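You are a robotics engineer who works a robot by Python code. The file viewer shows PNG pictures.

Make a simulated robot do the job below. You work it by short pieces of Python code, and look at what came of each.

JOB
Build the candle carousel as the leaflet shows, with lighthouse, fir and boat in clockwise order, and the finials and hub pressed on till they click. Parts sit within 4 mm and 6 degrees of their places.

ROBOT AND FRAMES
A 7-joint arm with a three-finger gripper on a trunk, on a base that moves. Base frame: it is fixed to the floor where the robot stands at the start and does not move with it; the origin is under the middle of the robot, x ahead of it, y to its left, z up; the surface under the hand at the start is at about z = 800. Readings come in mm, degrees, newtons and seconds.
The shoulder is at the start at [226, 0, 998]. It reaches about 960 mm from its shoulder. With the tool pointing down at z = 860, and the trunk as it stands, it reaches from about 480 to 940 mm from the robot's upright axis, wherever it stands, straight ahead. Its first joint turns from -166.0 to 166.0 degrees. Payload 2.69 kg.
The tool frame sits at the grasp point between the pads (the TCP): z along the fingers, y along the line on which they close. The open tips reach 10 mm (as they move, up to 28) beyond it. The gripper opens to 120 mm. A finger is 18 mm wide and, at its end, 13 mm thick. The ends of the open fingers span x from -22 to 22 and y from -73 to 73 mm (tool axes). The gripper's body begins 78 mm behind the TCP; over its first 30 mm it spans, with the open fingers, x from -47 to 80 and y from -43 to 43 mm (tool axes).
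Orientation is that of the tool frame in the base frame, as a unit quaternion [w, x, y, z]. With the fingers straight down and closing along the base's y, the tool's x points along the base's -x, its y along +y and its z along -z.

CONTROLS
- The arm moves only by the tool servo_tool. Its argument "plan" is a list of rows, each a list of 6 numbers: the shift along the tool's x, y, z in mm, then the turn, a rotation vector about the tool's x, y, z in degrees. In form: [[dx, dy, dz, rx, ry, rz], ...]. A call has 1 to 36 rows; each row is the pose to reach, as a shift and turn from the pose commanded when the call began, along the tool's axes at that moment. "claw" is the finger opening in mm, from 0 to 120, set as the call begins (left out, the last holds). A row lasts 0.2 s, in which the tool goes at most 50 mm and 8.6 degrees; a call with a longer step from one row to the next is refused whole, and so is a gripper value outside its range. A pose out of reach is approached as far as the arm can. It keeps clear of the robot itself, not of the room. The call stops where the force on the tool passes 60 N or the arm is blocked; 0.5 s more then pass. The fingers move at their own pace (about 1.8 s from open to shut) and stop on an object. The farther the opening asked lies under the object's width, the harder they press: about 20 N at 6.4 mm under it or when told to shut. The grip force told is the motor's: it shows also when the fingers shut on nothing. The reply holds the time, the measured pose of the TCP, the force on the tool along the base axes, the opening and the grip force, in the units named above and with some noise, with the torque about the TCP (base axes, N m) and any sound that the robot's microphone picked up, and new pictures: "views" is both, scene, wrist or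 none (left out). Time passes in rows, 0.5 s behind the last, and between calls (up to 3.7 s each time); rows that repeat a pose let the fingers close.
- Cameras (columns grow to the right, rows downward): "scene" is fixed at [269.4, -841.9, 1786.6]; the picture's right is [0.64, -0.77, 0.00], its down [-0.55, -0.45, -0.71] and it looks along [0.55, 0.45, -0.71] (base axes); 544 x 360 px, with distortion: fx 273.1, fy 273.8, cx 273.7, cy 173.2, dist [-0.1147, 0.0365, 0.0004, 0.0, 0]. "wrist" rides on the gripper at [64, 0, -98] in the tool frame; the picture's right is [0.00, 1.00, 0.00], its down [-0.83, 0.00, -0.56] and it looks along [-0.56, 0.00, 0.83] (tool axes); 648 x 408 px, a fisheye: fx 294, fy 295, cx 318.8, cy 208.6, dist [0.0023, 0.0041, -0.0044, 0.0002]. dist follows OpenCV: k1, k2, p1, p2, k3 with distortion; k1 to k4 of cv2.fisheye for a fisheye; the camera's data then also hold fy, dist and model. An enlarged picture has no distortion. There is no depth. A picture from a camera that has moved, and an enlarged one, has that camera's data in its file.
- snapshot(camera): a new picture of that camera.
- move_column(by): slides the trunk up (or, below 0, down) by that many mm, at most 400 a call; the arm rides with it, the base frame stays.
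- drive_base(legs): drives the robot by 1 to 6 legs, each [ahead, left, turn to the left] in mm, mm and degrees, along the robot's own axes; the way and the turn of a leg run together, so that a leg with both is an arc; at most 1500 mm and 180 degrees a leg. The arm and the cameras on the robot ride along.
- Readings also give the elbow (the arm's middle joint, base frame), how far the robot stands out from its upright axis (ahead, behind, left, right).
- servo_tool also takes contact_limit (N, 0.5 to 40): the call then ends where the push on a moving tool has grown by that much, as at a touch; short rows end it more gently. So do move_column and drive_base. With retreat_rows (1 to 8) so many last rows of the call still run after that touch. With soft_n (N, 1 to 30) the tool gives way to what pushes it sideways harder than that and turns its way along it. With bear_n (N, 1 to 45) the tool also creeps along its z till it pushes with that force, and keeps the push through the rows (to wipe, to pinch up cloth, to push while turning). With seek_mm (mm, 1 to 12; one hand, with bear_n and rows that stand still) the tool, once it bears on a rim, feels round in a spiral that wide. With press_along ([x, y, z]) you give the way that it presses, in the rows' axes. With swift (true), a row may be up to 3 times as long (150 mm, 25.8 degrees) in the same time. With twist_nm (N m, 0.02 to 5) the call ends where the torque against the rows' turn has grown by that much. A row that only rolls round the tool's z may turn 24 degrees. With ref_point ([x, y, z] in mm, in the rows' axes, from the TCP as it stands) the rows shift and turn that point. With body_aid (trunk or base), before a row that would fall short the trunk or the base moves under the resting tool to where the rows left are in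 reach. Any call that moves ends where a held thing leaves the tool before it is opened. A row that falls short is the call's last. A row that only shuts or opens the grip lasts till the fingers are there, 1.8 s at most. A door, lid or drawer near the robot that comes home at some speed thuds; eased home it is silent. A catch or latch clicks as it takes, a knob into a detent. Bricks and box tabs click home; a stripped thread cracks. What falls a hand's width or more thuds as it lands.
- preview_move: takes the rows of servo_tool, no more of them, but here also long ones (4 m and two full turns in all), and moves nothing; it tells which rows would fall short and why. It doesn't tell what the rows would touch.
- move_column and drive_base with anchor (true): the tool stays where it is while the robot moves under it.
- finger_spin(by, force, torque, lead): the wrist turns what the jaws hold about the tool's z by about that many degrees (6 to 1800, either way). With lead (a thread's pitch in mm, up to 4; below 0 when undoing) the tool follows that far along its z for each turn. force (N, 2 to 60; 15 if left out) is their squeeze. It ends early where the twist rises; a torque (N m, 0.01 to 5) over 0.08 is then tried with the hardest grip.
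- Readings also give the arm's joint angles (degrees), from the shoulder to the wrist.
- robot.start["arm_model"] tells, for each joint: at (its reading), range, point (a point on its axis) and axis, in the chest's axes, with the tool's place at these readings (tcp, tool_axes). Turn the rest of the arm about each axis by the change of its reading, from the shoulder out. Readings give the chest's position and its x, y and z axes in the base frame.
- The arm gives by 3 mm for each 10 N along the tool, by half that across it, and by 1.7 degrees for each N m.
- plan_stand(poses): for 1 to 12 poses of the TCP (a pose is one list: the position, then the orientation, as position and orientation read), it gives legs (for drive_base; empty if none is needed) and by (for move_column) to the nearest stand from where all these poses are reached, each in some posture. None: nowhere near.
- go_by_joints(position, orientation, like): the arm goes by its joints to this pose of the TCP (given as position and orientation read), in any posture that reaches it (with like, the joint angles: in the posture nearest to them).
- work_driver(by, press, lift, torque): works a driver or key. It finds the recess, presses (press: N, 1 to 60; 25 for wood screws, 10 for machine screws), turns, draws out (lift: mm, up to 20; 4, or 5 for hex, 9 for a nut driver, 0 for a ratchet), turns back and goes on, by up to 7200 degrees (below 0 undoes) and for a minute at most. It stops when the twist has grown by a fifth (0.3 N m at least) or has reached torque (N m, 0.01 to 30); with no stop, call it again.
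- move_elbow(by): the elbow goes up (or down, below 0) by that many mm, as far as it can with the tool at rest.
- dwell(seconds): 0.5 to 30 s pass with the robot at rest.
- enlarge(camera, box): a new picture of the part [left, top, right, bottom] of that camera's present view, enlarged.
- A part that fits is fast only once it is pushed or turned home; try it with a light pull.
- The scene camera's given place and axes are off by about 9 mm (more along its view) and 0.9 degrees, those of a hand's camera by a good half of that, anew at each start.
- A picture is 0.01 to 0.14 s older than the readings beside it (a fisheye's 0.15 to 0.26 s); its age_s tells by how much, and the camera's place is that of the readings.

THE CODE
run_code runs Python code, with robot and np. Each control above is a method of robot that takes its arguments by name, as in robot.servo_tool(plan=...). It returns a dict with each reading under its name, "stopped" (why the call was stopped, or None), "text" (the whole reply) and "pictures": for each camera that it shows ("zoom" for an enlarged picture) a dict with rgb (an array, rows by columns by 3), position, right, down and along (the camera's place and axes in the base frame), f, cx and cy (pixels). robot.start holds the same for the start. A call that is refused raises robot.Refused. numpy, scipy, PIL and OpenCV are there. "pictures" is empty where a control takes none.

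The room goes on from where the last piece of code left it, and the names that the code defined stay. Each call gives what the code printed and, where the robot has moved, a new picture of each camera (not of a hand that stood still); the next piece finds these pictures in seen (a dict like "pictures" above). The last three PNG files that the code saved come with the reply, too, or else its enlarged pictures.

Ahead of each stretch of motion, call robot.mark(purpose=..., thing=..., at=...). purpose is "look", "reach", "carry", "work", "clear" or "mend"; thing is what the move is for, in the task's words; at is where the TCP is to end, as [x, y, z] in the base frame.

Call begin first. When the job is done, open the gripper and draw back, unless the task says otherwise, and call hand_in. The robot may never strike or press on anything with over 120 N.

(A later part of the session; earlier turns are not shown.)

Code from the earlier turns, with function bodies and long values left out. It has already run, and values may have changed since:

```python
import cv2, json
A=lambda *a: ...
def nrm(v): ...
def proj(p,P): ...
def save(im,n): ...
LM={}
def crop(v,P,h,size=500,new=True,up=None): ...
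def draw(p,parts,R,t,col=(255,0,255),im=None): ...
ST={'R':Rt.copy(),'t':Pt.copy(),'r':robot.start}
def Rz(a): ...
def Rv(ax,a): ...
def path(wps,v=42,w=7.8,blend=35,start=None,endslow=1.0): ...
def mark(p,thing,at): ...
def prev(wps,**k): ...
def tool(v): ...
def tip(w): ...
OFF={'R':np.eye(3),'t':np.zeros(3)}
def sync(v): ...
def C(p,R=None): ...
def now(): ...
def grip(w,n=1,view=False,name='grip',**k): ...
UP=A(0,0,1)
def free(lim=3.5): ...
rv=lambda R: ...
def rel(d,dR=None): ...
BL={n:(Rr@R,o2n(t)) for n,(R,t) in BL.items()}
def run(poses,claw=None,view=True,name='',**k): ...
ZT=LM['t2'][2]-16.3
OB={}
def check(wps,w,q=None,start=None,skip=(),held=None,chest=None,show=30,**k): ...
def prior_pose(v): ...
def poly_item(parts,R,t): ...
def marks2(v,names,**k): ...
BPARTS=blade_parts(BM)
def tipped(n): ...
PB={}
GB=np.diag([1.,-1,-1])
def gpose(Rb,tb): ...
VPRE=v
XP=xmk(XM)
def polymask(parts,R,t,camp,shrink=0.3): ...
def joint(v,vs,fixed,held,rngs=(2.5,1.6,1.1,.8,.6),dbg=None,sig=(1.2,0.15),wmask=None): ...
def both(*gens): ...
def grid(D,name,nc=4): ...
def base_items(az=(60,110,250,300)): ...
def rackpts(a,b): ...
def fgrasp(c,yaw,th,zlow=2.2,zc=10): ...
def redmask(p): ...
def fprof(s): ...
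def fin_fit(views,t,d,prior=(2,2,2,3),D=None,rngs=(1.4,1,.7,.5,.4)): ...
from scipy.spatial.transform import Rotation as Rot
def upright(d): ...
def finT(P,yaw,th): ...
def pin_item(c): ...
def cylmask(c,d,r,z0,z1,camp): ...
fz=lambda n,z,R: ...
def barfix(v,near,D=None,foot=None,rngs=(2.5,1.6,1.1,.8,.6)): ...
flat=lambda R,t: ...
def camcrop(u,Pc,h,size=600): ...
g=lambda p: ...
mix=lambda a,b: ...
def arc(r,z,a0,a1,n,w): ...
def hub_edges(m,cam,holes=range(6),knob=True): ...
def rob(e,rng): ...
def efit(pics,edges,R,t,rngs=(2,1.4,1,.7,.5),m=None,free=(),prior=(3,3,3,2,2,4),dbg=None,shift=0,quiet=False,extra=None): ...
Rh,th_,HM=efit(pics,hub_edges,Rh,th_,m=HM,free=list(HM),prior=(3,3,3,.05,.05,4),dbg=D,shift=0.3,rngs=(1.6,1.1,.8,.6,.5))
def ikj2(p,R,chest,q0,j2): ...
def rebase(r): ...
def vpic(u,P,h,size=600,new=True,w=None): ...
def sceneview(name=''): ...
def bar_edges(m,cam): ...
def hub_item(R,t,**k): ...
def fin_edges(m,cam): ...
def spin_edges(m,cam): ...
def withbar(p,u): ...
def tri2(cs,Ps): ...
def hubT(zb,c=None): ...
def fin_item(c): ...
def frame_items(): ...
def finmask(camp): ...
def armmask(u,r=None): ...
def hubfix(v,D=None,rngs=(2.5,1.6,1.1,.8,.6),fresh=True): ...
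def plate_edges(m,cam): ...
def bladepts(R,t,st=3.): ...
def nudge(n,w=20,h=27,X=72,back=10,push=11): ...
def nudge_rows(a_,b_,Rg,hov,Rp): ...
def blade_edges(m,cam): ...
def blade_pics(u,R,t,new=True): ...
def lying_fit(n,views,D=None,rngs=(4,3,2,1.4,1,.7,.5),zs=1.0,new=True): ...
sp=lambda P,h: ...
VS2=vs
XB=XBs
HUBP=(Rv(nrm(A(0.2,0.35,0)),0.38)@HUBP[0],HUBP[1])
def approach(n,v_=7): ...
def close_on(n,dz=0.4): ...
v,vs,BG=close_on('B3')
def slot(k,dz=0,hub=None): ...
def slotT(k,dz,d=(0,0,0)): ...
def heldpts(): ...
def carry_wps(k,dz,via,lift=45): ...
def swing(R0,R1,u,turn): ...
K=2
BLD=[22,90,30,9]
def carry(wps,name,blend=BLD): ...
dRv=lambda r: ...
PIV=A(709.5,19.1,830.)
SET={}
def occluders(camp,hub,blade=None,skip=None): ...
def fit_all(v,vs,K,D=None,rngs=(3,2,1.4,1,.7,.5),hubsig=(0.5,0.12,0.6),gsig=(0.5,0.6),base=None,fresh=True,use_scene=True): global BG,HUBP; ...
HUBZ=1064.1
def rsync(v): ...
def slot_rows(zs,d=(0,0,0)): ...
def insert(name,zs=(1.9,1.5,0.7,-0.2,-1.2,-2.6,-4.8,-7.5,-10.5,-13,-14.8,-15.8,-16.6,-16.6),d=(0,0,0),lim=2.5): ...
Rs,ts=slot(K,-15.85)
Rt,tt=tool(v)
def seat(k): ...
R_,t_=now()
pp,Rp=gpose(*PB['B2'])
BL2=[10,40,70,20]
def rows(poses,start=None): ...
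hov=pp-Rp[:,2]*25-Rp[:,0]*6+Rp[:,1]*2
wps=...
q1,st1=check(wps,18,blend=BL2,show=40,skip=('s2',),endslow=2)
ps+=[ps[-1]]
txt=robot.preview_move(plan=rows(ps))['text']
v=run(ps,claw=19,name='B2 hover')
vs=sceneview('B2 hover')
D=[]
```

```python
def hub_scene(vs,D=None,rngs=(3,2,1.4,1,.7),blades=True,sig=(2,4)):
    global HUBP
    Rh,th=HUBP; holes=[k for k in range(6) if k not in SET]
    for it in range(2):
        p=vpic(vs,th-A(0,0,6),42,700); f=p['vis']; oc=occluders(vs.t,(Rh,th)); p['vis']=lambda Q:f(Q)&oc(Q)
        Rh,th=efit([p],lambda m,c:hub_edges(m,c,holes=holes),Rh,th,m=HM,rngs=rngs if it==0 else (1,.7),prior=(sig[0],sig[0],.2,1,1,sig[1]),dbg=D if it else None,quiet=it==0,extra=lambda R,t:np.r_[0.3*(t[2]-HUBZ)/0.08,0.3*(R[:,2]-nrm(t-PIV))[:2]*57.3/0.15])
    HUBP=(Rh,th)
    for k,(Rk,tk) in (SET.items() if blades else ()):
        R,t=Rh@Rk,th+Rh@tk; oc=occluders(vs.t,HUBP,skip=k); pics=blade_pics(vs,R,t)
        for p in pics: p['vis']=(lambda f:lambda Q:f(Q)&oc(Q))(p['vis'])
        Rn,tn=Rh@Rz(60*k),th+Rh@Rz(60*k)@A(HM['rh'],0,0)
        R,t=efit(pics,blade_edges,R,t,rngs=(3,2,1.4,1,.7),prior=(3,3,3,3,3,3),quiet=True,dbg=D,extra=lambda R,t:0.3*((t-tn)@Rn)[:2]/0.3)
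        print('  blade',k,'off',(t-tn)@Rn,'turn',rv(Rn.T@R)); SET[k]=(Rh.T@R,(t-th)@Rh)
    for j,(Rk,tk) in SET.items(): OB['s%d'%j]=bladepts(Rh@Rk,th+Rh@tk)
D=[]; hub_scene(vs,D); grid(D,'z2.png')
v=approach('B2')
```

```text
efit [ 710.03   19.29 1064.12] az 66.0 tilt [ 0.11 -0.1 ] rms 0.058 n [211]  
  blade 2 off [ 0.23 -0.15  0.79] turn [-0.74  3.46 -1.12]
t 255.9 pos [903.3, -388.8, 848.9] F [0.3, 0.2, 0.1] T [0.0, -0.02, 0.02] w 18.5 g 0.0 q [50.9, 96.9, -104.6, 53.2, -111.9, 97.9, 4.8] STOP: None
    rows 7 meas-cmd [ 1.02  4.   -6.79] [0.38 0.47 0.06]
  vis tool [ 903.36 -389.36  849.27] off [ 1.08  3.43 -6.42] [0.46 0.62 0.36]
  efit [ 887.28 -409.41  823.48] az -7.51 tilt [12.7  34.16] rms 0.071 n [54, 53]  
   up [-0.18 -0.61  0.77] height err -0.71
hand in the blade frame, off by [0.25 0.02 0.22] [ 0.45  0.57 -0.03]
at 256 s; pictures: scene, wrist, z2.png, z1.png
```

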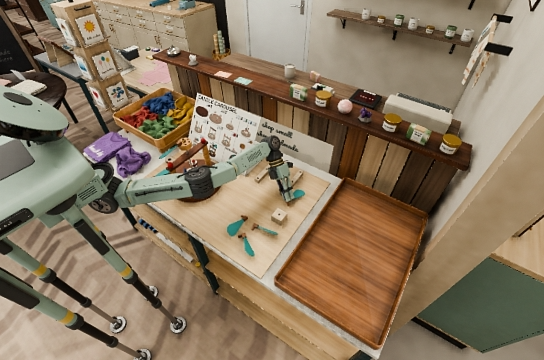

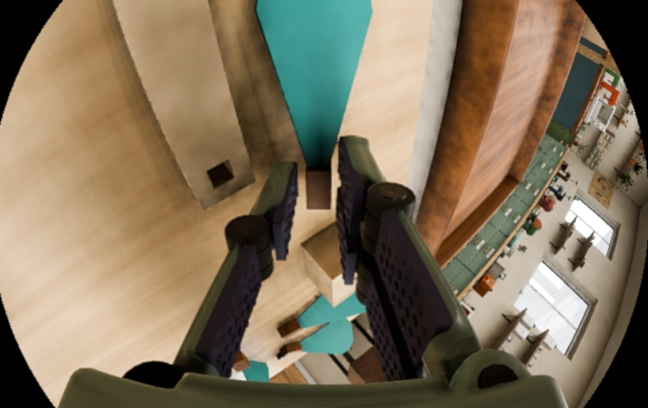

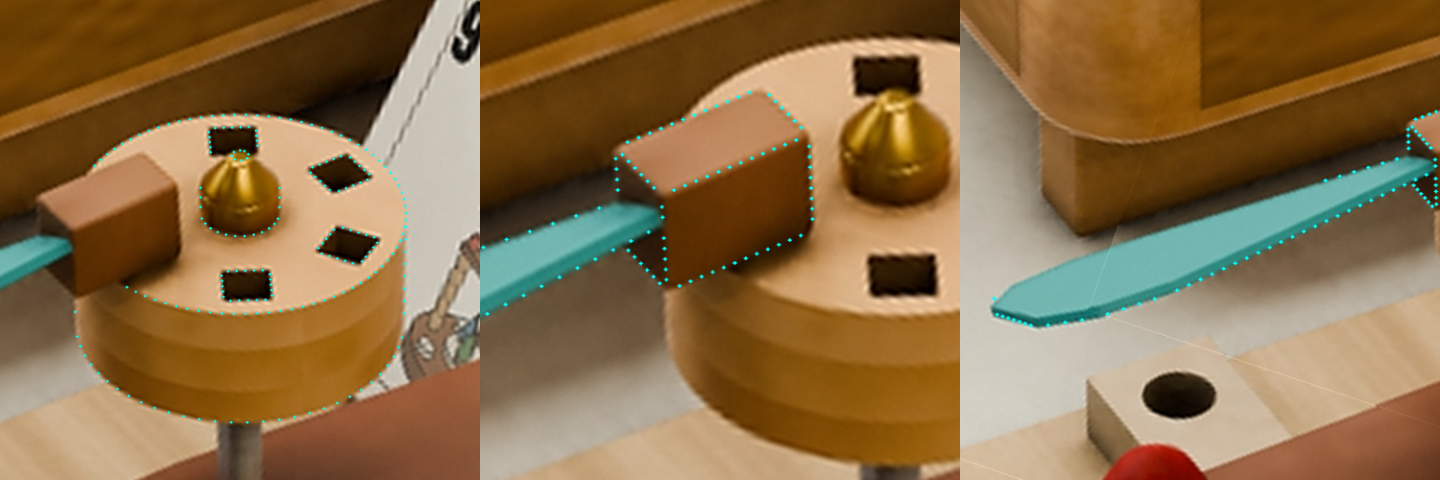

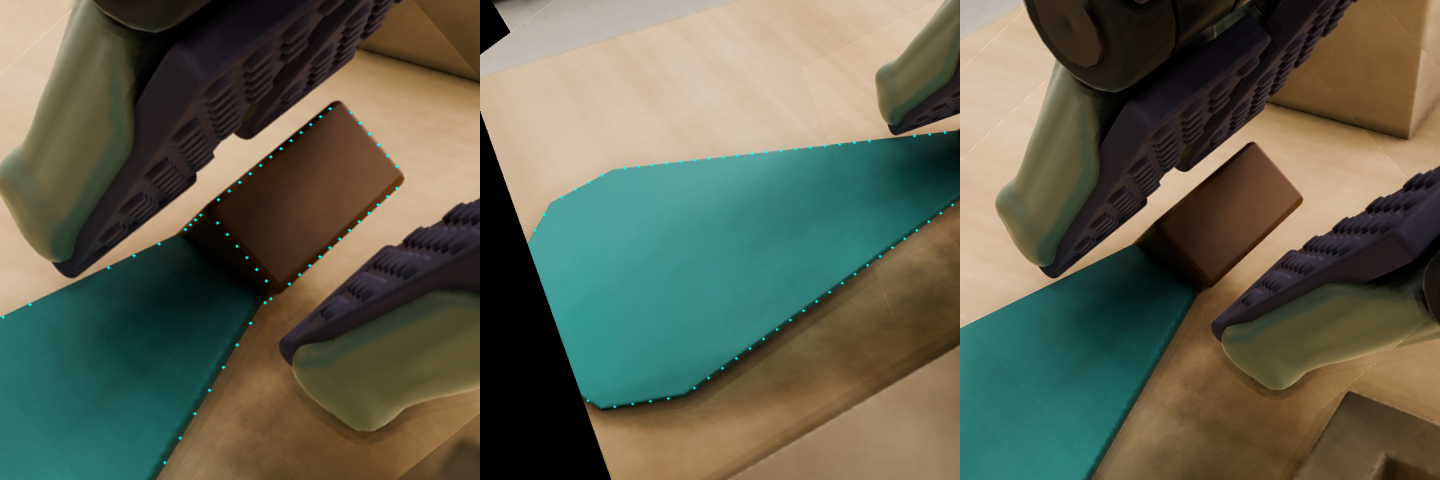

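```python
v,vs,BG=close_on('B2',dz=0.1); OB.pop('B2'); K=1
R_,t_=now(); Pt,Rt2=slotT(K,4.5); print(Pt,np.degrees(np.arctan2(Rt2[1,0],Rt2[0,0])))
wps=[(t_+A(-14,-2,45),R_),(A(820,-190,1100),swing(R_,Rt2,.55,133)),(Pt+A(48,-18,24),swing(R_,Rt2,.93,133)),(Pt+A(0,0,18),Rt2),(Pt,Rt2)]
check(wps,12.4,held=heldpts(),skip=('table',),blend=BLD,show=50,v=40,endslow=2.5); prev([C(*w) for w in wps],blend=BLD,v=40)
print(np.array([p for p,_ in path(wps,start=now(),blend=BLD,v=40,endslow=2.5)]).round(1)[-8:])
```

```text
t 256.7 pos [903.3, -388.9, 849.0] F [-0.05, -0.52, -0.36] T [-0.04, 0.02, -0.01] w 12.3 g 19.6 q [50.9, 96.9, -104.6, 53.1, -111.9, 97.9, 4.8] STOP: None
    rows 1 meas-cmd [ 1.02  3.9  -6.69] [0.39 0.51 0.17]
  vis tool [ 903.31 -389.43  849.34] off [ 1.03  3.37 -6.35] [0.45 0.64 0.4 ]
  efit [ 886.94 -408.16  824.23] az -7.99 tilt [12.33 34.52] rms 0.058 n [28, 51]  
   up [-0.17 -0.62  0.77] height err 0.04
hand in the blade frame [ 9.25 -0.69 34.1 ] [0.81 0.94 0.93]
[ 692.92   44.07 1118.65] 126.93926674038478
 rows 23 err 0.1 q [ 61. 114. -53. 110. -53. 113. -63.] margin [ 90.   8.  43.  37.  53.   0. 109.] maxstep 8.0 elbow [ 527. -232. 1199.]
    {'held': (5, 'hub', 22), 'finger': (10, 'rack2', 0), 'knuckle': (17, 'rack2', 0), 'link': (28, 'rack2', 0)}
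21 every row is in reach
[[ 771.1  -56.4 1126.4]
 [ 759.3  -24.1 1132.8]
 [ 747.4    6.9 1138.7]
 [ 730.7   27.5 1140.7]
 [ 708.5   38.2 1138.6]
 [ 694.1   43.6 1133.2]
 [ 692.9   44.1 1122.5]
 [ 692.9   44.1 1118.6]]
at 257 s; pictures: scene, wrist, z1.png
```

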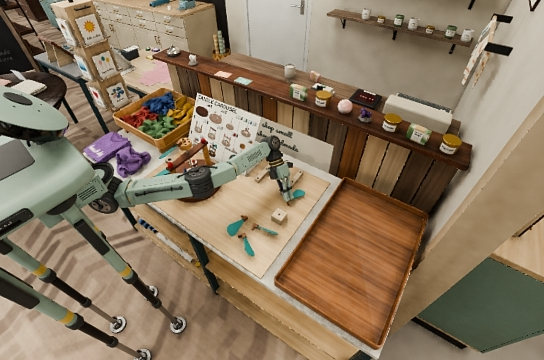

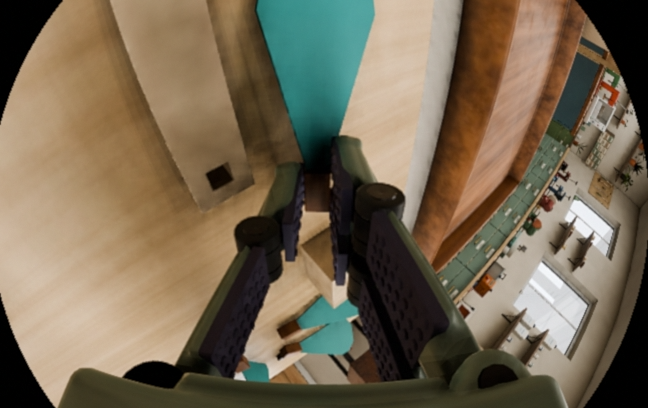

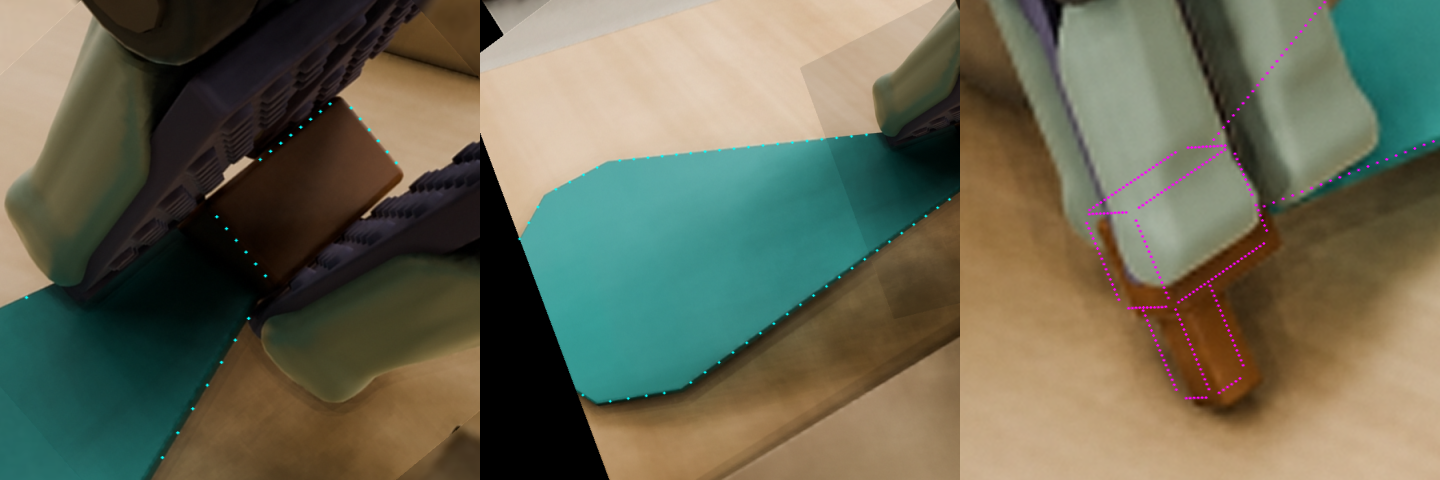

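```python
def preset(t,r): OFF['t']=np.array(t,float); OFF['R']=dRv(np.array(r,float))
preset((2,0.8,-3.0),(0.28,0.25,0.3)); Pt,Rt2=slotT(K,5); R_,t_=now()
wps=[(t_+A(-14,-2,45),R_),(A(820,-190,1100),swing(R_,Rt2,.55,133)),(Pt+A(48,-18,24),swing(R_,Rt2,.93,133)),(Pt+A(0,0,18),Rt2),(Pt,Rt2)]
v,vs=carry(wps,'B2 over')
D=[]; e=fit_all(v,vs,K,D,gsig=(1.2,1)); rsync(v); Rs,ts=slot(K,-15.85); Rt,tt=tool(v)
grid(D[-6:]+[draw(crop(vs,ts+A(0,0,10),45,480),BPARTS,Rt@BG[0],tt+Rt@BG[1])],'z1.png')
```

```text
t 262.2 pos [691.7, 43.6, 1120.1] F [-0.06, 0.79, -0.09] T [0.04, 0.0, 0.0] w 12.3 g 19.5 q [61.1, 113.7, -53.4, 109.5, -52.6, 113.4, -62.5] STOP: None
    rows 27 meas-cmd [ 0.78  0.33 -2.05] [ 0.55  0.61 -0.02]
  pnp ['tnr', 'tfl'] ['tnl:rej'] d [ 0.03 -0.01 -1.49  0.06  0.03 -0.01] res [0.15 0.15]
  tool [ 0.3   0.46 -0.45 -0.18  0.01 -0.04] hub [ 709.71   18.65 1064.12] 65.9 in hand [ 0.01  0.16  0.38  1.   -0.11  0.18] [ 9.42 -0.88 33.7 ] rms 0.081
  PEG TIP from the hole (out, ccw, up) [ 1.4  -1.01  5.3 ] turn [-0.41 -1.03  0.21]
  vis tool [ 692.84   44.47 1119.2 ] off [ 1.92  1.21 -2.94] [0.37 0.59 0.22]
at 262 s; pictures: scene, wrist, z1.png
```

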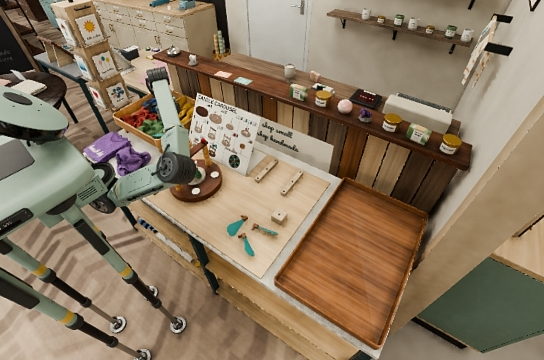

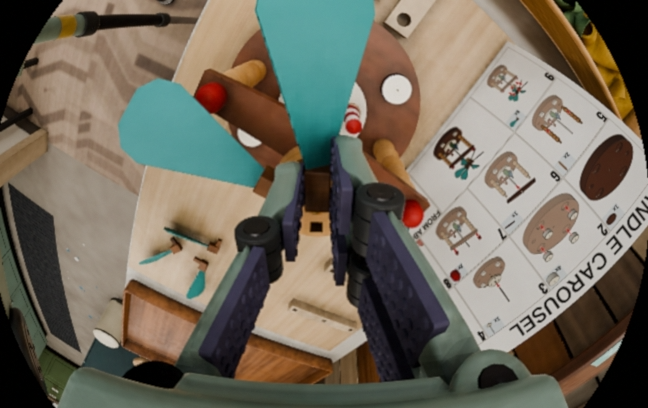

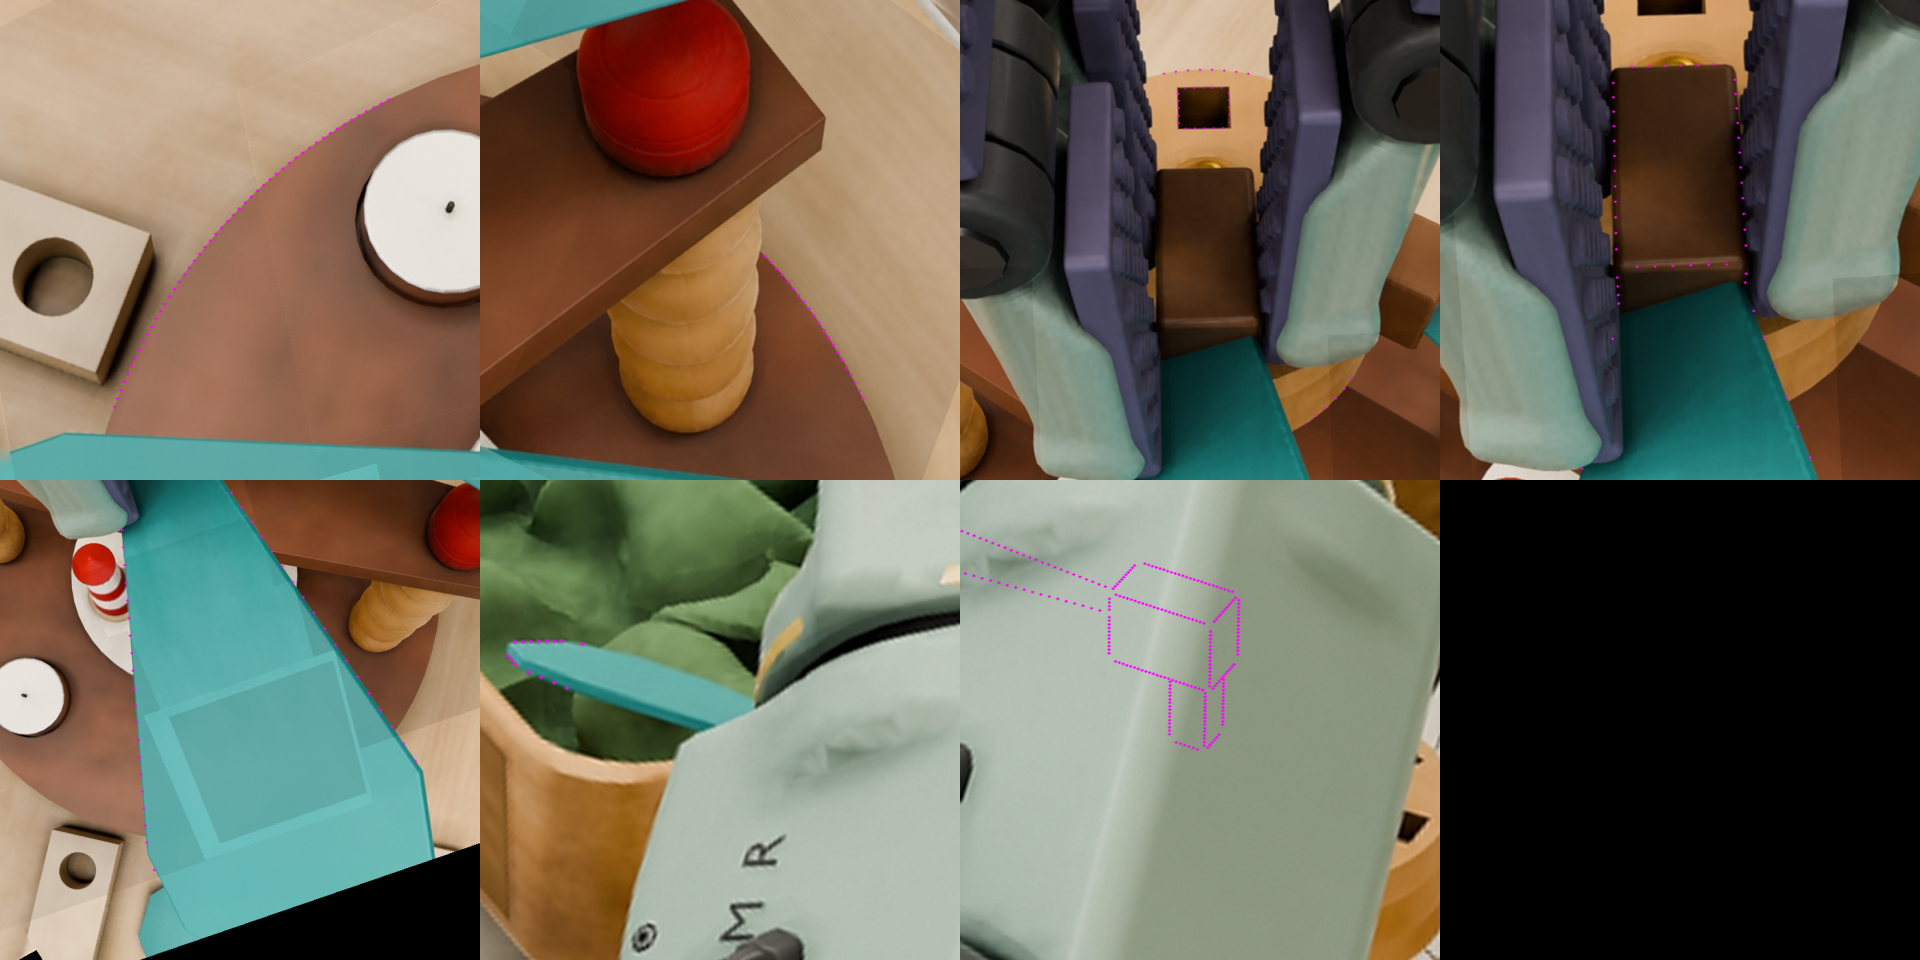

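```python
def occluders(camp,hub,blade=None,skip=None):
    Rh,th=hub; ms=[polymask(XP,*XB,camp,0.4),finmask(camp),cylmask(th,Rh[:,2],28.3,-23.4,-0.5,camp),cylmask(th,Rh[:,2],6.3,0.4,7,camp)]
    ms+=[cylmask(A(*LM[n][:2],842.7),UP,15,0,139,camp) for n in('hn','hf')]
    for k,(Rk,tk) in SET.items(): ms.append(polymask(BPARTS,Rh@Rk,th+Rh@tk,camp,0.3 if skip==k else -0.6))
    if blade is not None: ms.append(polymask(BPARTS,*blade,camp,0.3 if skip=='held' else -0.3))
    def m(P):
        ok=np.ones(len(P),bool)
        for f in ms: ok&=f(P)
        return ok
    return m
def detail(v,name='z2.png'):
    """close look along the fingers: knob, opposite hole and block, with the fitted edges"""
    Rt,tt=tool(v); Rb,tb=Rt@BG[0],tt+Rt@BG[1]; Rh,th=HUBP; ims=[]
    for c,h in ((th+Rb@A(-10,0,6),13),(tb+Rb@A(7,0,14),14)):
        p=crop(v,c,h,800); im=p['rgb'].astype(np.float32); im=(255*(im/255)**0.6).astype(np.uint8); p=dict(p,rgb=im); im=draw(p,BPARTS,Rb,tb)
        P,T,W=hub_edges(HM,(v.t-th)@Rh)
        for q in proj(p,P@Rh.T+th)[W>0]: cv2.circle(im,(int(round(q[0]*16)),int(round(q[1]*16))),24,(0,255,255),-1,cv2.LINE_AA,4)
        ims.append(im)
    save(np.hstack(ims),name)
mark('carry','blade',slotT(K,-15.85)[0])
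v=run(slot_rows([4,2.5,1.9,1.9,1.9]),contact_limit=3,name='B2 near'); free(); vs=sceneview('B2 near')
Rt,tt=now(); crop(v,HUBP[1]+Rt@A(-10,0,-6),13,100); crop(v,tt+Rt@A(0,0,20),14,100)
D=[]; e=fit_all(v,vs,K,D,rngs=(2,1.4,1,.7,.5,.4),gsig=(.8,.8)); rsync(v); detail(v)
```

```text
t 263.4 pos [691.8, 42.8, 1119.4] F [-0.04, -0.01, -0.13] T [0.0, 0.03, -0.01] w 12.3 g 19.8 q [61.2, 113.9, -53.7, 110.1, -53.1, 113.5, -62.4] STOP: None
    rows 5 meas-cmd [1.09 0.31 0.82] [0.6  0.63 0.19]
  pnp ['tnr', 'tfl'] ['tnl:rej'] d [ 0.92  0.11 -0.78 -0.04  0.18  0.04] res [0.13 0.08]
  tool [ 0.41  0.82 -0.49 -0.24  0.02 -0.1 ] hub [ 709.55   18.49 1064.11] 65.91 in hand [ 0.02  0.01 -0.04  0.09  0.09  0.03] [ 9.48 -0.85 33.73] rms 0.075
  PEG TIP from the hole (out, ccw, up) [-0.4   0.33  2.41] turn [ 0.03 -0.14  0.21]
  vis tool [ 692.41   42.93 1116.19] off [ 1.7   0.44 -2.39] [0.41 0.57 0.41]
at 263 s; pictures: scene, wrist, z1.png, z2.png
```

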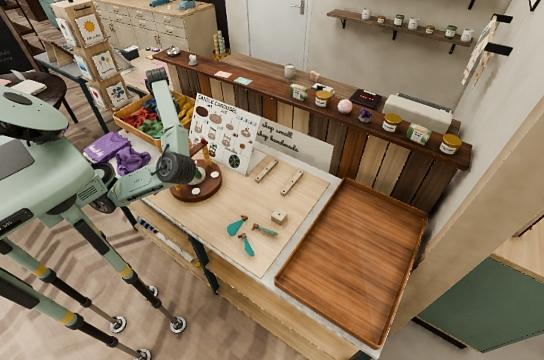

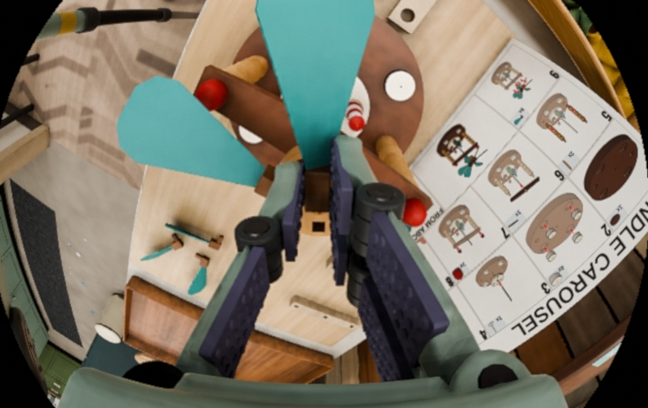

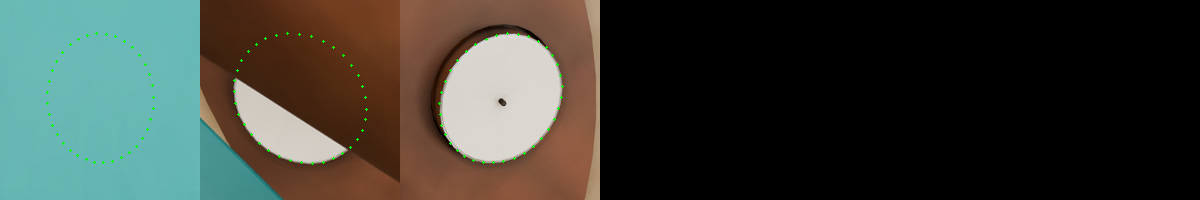

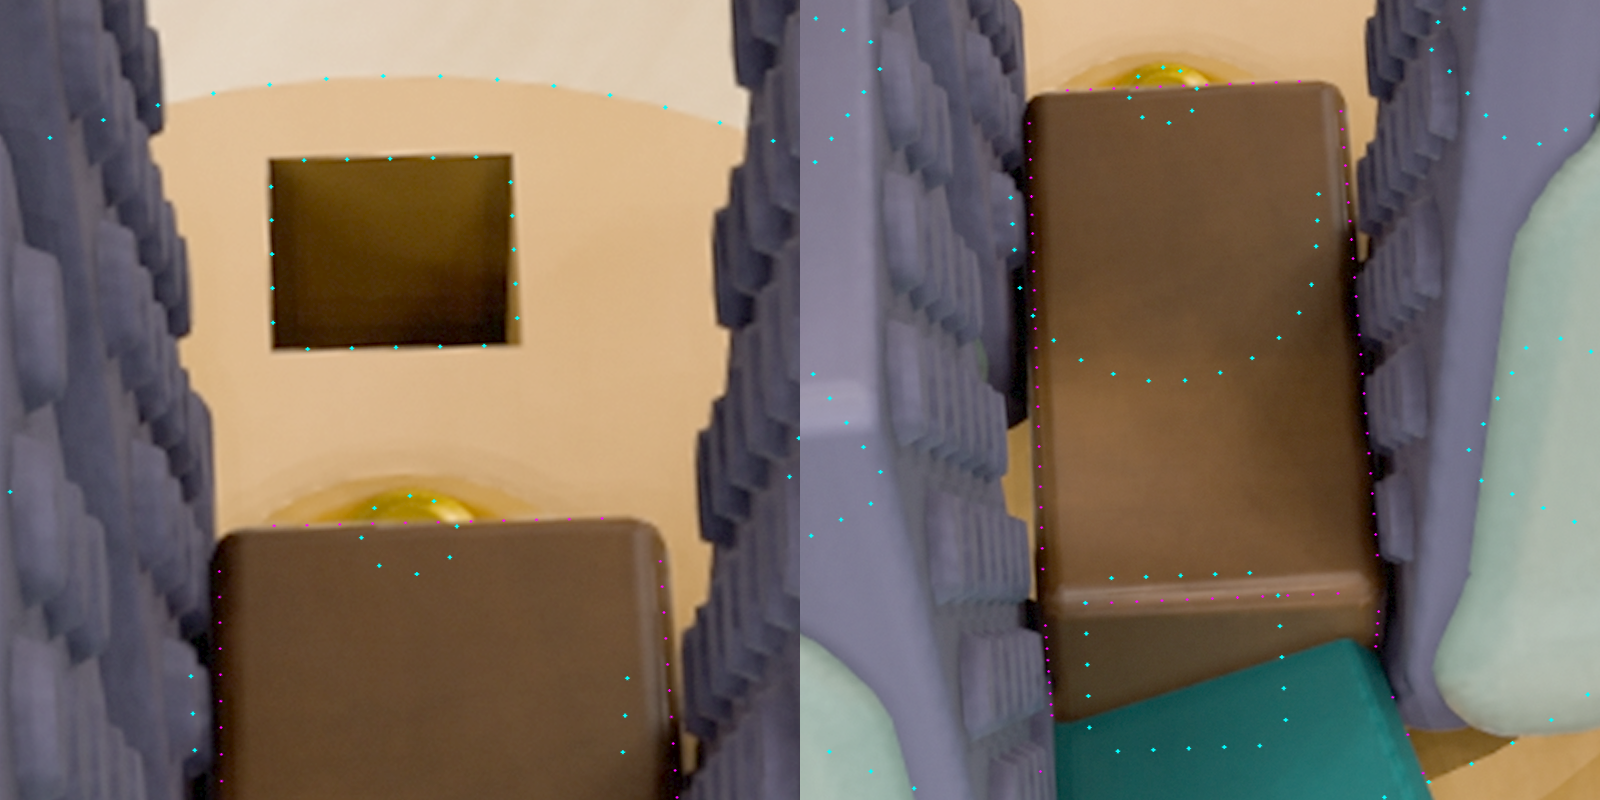

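```python
v,vs=insert('B2 down',zs=(2.1,1.6,0.8,-0.1,-1.1,-2.5,-4.8,-7.5,-10.5,-13,-14.8,-15.8,-16.6,-16.6))
D=[]; e=fit_all(v,vs,K,D,rngs=(3,2,1.4,1,.7,.5),hubsig=(1,.15,1.5)); rsync(v); detail(v)
```

```text
t 266.5 pos [691.6, 43.2, 1101.1] F [-0.3, 0.0, 0.7] T [0.03, -0.03, -0.01] w 12.3 g 20.2 q [61.4, 112.5, -54.9, 112.3, -54.3, 112.2, -61.9] STOP: stopped in row 13: the force on the tool changed by as much as was asked; the commanded pose now lies on the row's line, as far along as the tool got
    rows 14 meas-cmd [0.92 0.05 1.54] [0.69 0.73 0.4 ]
  pnp ['tfl'] ['tnl:rej', 'tnr:rej'] d [0.02 0.11 0.01 0.01 0.02 0.  ] res [0.01]
  tool [ 0.69  0.43 -1.07 -0.2  -0.02  0.07] hub [ 710.08   17.92 1064.13] 66.15 in hand [ 0.05 -0.07 -0.08 -0.07 -0.02  0.  ] [ 9.54 -0.83 33.82] rms 0.077
  PEG TIP from the hole (out, ccw, up) [  0.2   -0.51 -14.59] turn [ 0.05  0.15 -0.03]
  vis tool [ 693.08   43.49 1099.35] off [ 2.41  0.34 -0.94] [0.46 0.66 0.62]
at 266 s; pictures: scene, wrist, z1.png, z2.png
```

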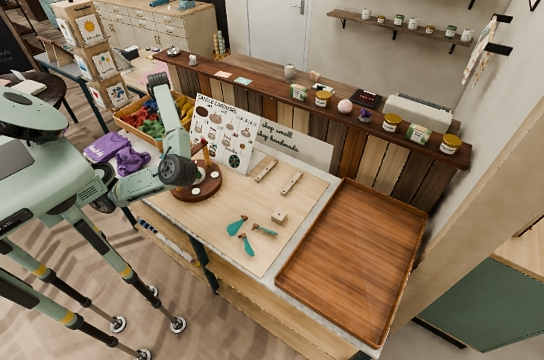

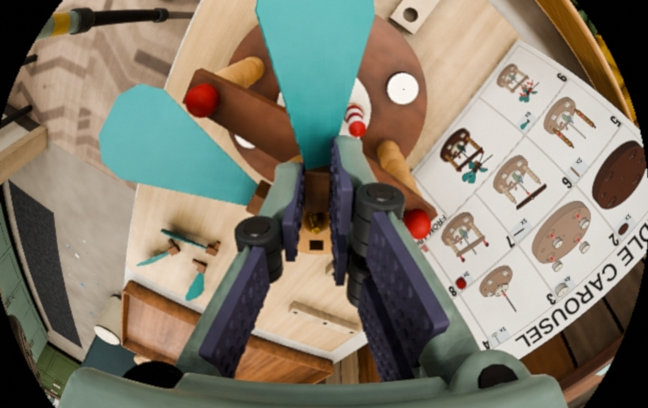

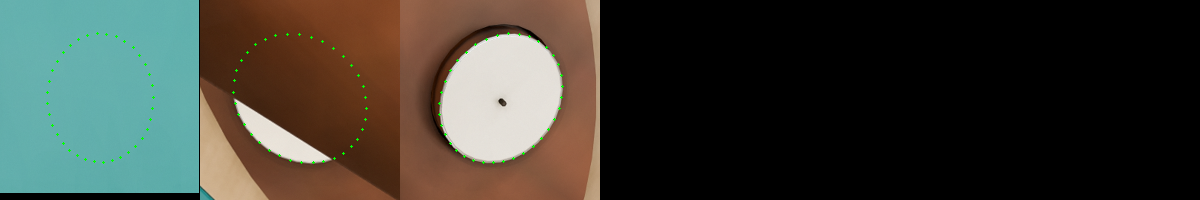

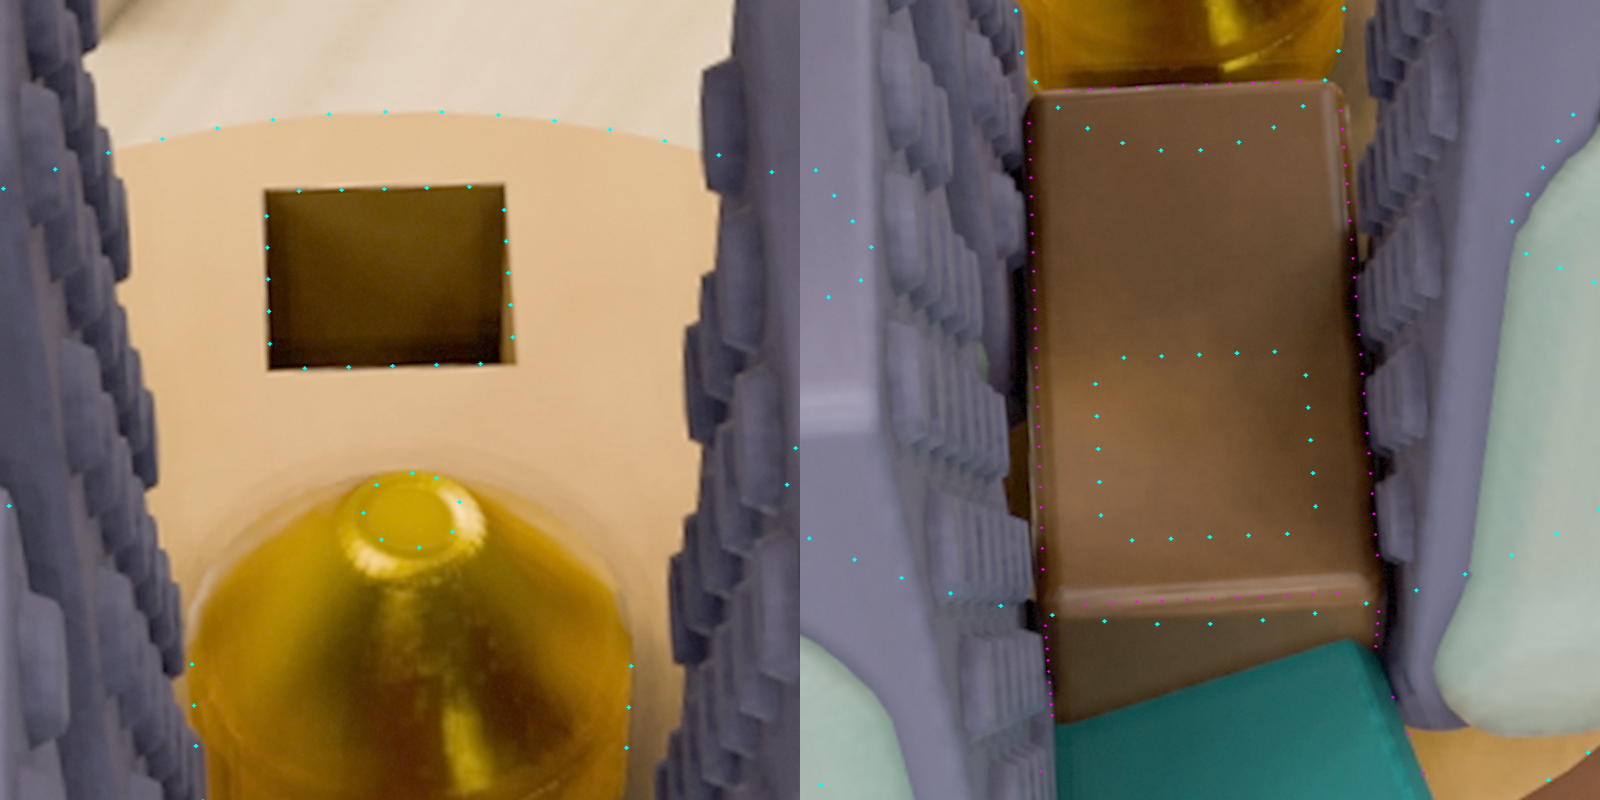

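```python
seat(K)
p=crop(VS2,A(800,-433,842),50,500); pw=crop(VPRE,A(800,-433,842),50,500)
ims=[]
for pc in (p,pw):
    im=pc['rgb'].copy()
    for q in proj(pc,OB['rblock'][:,:3]): cv2.circle(im,(int(q[0]),int(q[1])),2,(255,0,255),-1)
    ims.append(im)
save(np.hstack(ims),'z1.png')
def nudge(n,w=20,h=31,X=72,back=10,push=11,less=0):
    R,t=BL[n]; Rg=PB[n][0]@GB; nv=R@A(0,-.5,.866); f=-nrm(nv*A(1,1,0))
    if less: ax=nrm(np.cross(Rg[:,2],-UP)); Rg=Rv(ax,less)@Rg
    P0=t+R@A(X,0,8.7); u=R@A(0,.866,.5); P=P0+u*(ZT+h-P0[2])/u[2]+nv*1.2
    loc=np.array([[x,y,tip(w)] for x in(-22,22) for y in (w/2,w/2+12)]); d=(loc@Rg.T)@nv; k=d.min(); y=loc[d.argmin(),1]
    tc=P-Rg@A(0,y,tip(w)); tc=tc+f*(((tc-P)@nv+k)/-(f@nv))
    return tc-f*back,tc+f*push,Rg,f
preset((1.5,2.2,-5.5),(0.3,0.45,0.35))
PB['A2']=tipped('A2')[:2]; a_,b_,Rg,f=nudge('A2',less=22,h=27); pp,Rp=gpose(*PB['A2']); hov=pp-Rp[:,2]*24; pre=a_-Rg[:,2]*26; R_,t_=now(); print(a_,b_,Rg[:,2],hov)
wps=[(t_+A(0,0,34),R_),(A(725,-70,1130),swing(R_,Rg,.2,-206)),(A(745,-330,1040),swing(R_,Rg,.72,-206)),(pre-Rg[:,2]*40,Rg),(pre,Rg)]
q1,st1=check(wps,18,blend=BL2,show=40,endslow=2)
w2=[(a_,Rg),(b_,Rg)]; q2,st2=check(w2,20,q=q1,start=st1,v=10,blend=5,skip=('A2',))
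OB['A2']=bladepts(*PB['A2']); w3=[(b_-Rg[:,2]*18-Rg[:,0]*18,Rg),(hov,Rp)]; q3,st3=check(w3,20,q=q2,start=st2,v=20,blend=10); check([(pp,Rp)],20,q=q3,start=st3,v=7,skip=('A2',)); OB['A2']=bladepts(*BL['A2'])
ps=[rel([0,0,5])]+path([C(*w) for w in wps],blend=BL2,endslow=2); ps+=[ps[-1]]; print(len(ps),robot.preview_move(plan=rows(ps))['text'])
print(robot.preview_move(plan=rows(ps[2::2]+[C(*w) for w in w2+w3+[(pp,Rp)]]))['text'])
```

```text
[ 754.04 -436.83  856.78] [ 733.94 -442.88  856.78] [-0.31  0.   -0.95] [ 730.51 -390.41  868.14]
 rows 31 err 0.2 q [  68.  104. -106.   50.  -75.  104.   55.] margin [ 78.   3.  41.  35.  89.   1. 110.] maxstep 7.0 elbow [ 510. -279. 1111.]
    {'finger': (2, 's1', 0), 'knuckle': (36, 's1', 0)}
 rows 7 err 0.0 q [  74.  103. -106.   57.  -76.  101.   57.] margin [ 90.  20.  41.  48.  88.  11. 115.] maxstep 2.0 elbow [ 478. -294. 1107.]
    {'finger': (3, 'rblock', 2), 'knuckle': (17, 'rblock', 5)}
 rows 6 err 0.1 q [  59.  105. -123.   49.  -69.  115.   57.] margin [ 89.  19.  24.  47.  88.   0. 112.] maxstep 8.0 elbow [ 555. -252. 1111.]
    {'finger': (13, 'A2', 0), 'knuckle': (20, 'rblock', 4)}
 rows 6 err 0.0 q [  62.  105. -123.   54.  -68.  112.   59.] margin [102.  19.  24.  47.  96.   0. 113.] maxstep 1.0 elbow [ 539. -262. 1111.]
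    {'finger': (3, 'table', 5), 'knuckle': (23, 'rblock', 5), 'link': (24, 'rblock', 5)}
33 every row is in reach
every row is in reach
at 266 s; pictures: scene, wrist, z1.png
```

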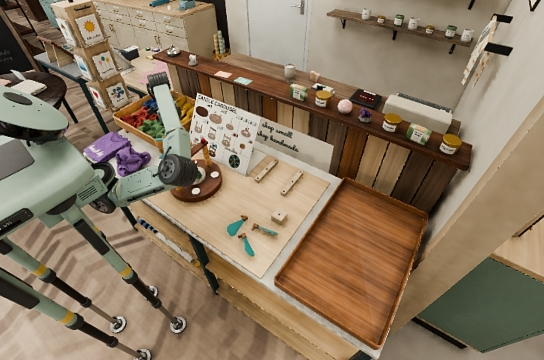

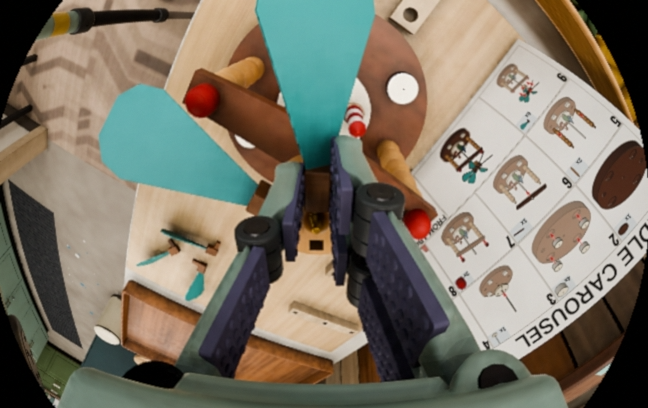

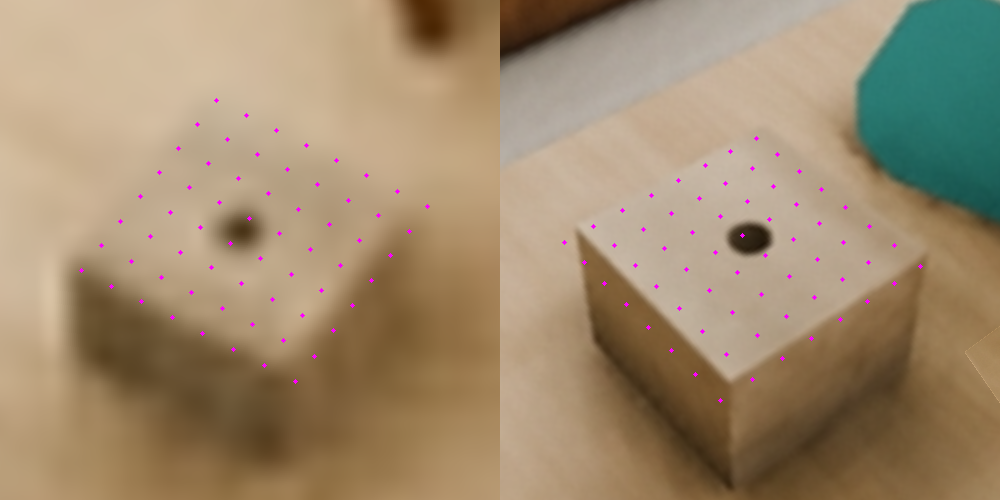

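```python
a_,b_,Rg,f=nudge('A2',less=22,h=27,w=17,back=6); pre=a_-Rg[:,2]*30
wps=[(t_+A(0,0,36),R_),(A(725,-70,1130),swing(R_,Rg,.2,-206)),(A(745,-330,1040),swing(R_,Rg,.72,-206)),(pre-Rg[:,2]*40,Rg),(pre,Rg)]
q1,st1=check(wps,17,blend=BL2,show=30,endslow=2,skip=('s1',)); check([(a_,Rg),(b_,Rg)],17,q=q1,start=st1,v=10,blend=5,skip=('A2',))
def leave(wps,name,at,claw=17,blend=BL2):
    R_,t_=now(); ps=[rel([0,0,5])]+path([C(*w) for w in wps],blend=blend,endslow=2); ps+=[ps[-1]]
    txt=robot.preview_move(plan=rows(ps))['text']; assert 'every row' in txt,txt
    mark('clear','blade',wps[0][0]); grip(17); free()
    mark('reach','blade',at); v=run(ps,claw=claw,name=name); free(); return v,sceneview(name)
v,vs=leave(wps,'A2 pre',a_)
def hand_by_blades(v,names,D=None):
    prior_pose(v); it=[]
    for n in names: R,t=BL[n]; it+=[(poly_item(BPARTS,R,t),t+R@A(4,0,2),26),(poly_item(BPARTS,R,t),t+R@A(68,0,8),46)]
    joint(v,vs,it,[],dbg=D,rngs=(4,3,2,1.4,1,.7)); sync(v)
D=[]; hand_by_blades(v,['A2','A3'],D); hub_scene(vs,D); grid(D,'z1.png')
```

```text
rows 31 err 0.2 q [  69.  104. -106.   50.  -75.  104.   55.] margin [ 78.   3.  41.  35.  89.   1. 110.] maxstep 7.0 elbow [ 506. -280. 1114.]
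    {'finger': (4, 's2', 0)}
 rows 7 err 0.0 q [  74.  103. -106.   58.  -76.  101.   57.] margin [ 90.  20.  41.  49.  88.  11. 115.] maxstep 2.0 elbow [ 477. -295. 1108.]
    {'finger': (10, 'rblock', 2), 'knuckle': (18, 'rblock', 4)}
t 267.0 pos [691.4, 43.3, 1101.1] F [0.2, -0.03, 0.25] T [-0.02, -0.02, -0.02] w 16.7 g 0.1 q [61.4, 112.7, -54.9, 112.6, -54.6, 112.2, -61.8] STOP: None
    rows 1 meas-cmd [0.72 0.15 0.81] [0.13 0.37 0.31]
t 273.8 pos [758.4, -439.5, 887.2] F [-0.1, 0.4, 0.1] T [-0.01, 0.0, -0.01] w 16.7 g 0.0 q [69.0, 102.5, -101.7, 49.6, -79.0, 106.3, 55.1] STOP: None
    rows 33 meas-cmd [ 1.84  1.16 -3.99] [0.37 0.36 0.2 ]
  joint: shift [0.46 0.32 0.08] [ 0.06 -0.04 -0.04] rms 0.036
  vis tool [ 758.3  -438.98  887.43] off [ 1.73  1.68 -3.75] [0.51 0.46 0.39]
  efit [ 709.8    19.96 1064.11] az 66.01 tilt [0.05 0.11] rms 0.053 n [200]  
  blade 2 off [ 0.27 -0.17  0.73] turn [-0.5   2.96 -0.37]
  blade 1 off [0.18 0.09 1.07] turn [-1.24  2.13  0.23]
at 274 s; pictures: scene, wrist, z1.png
```

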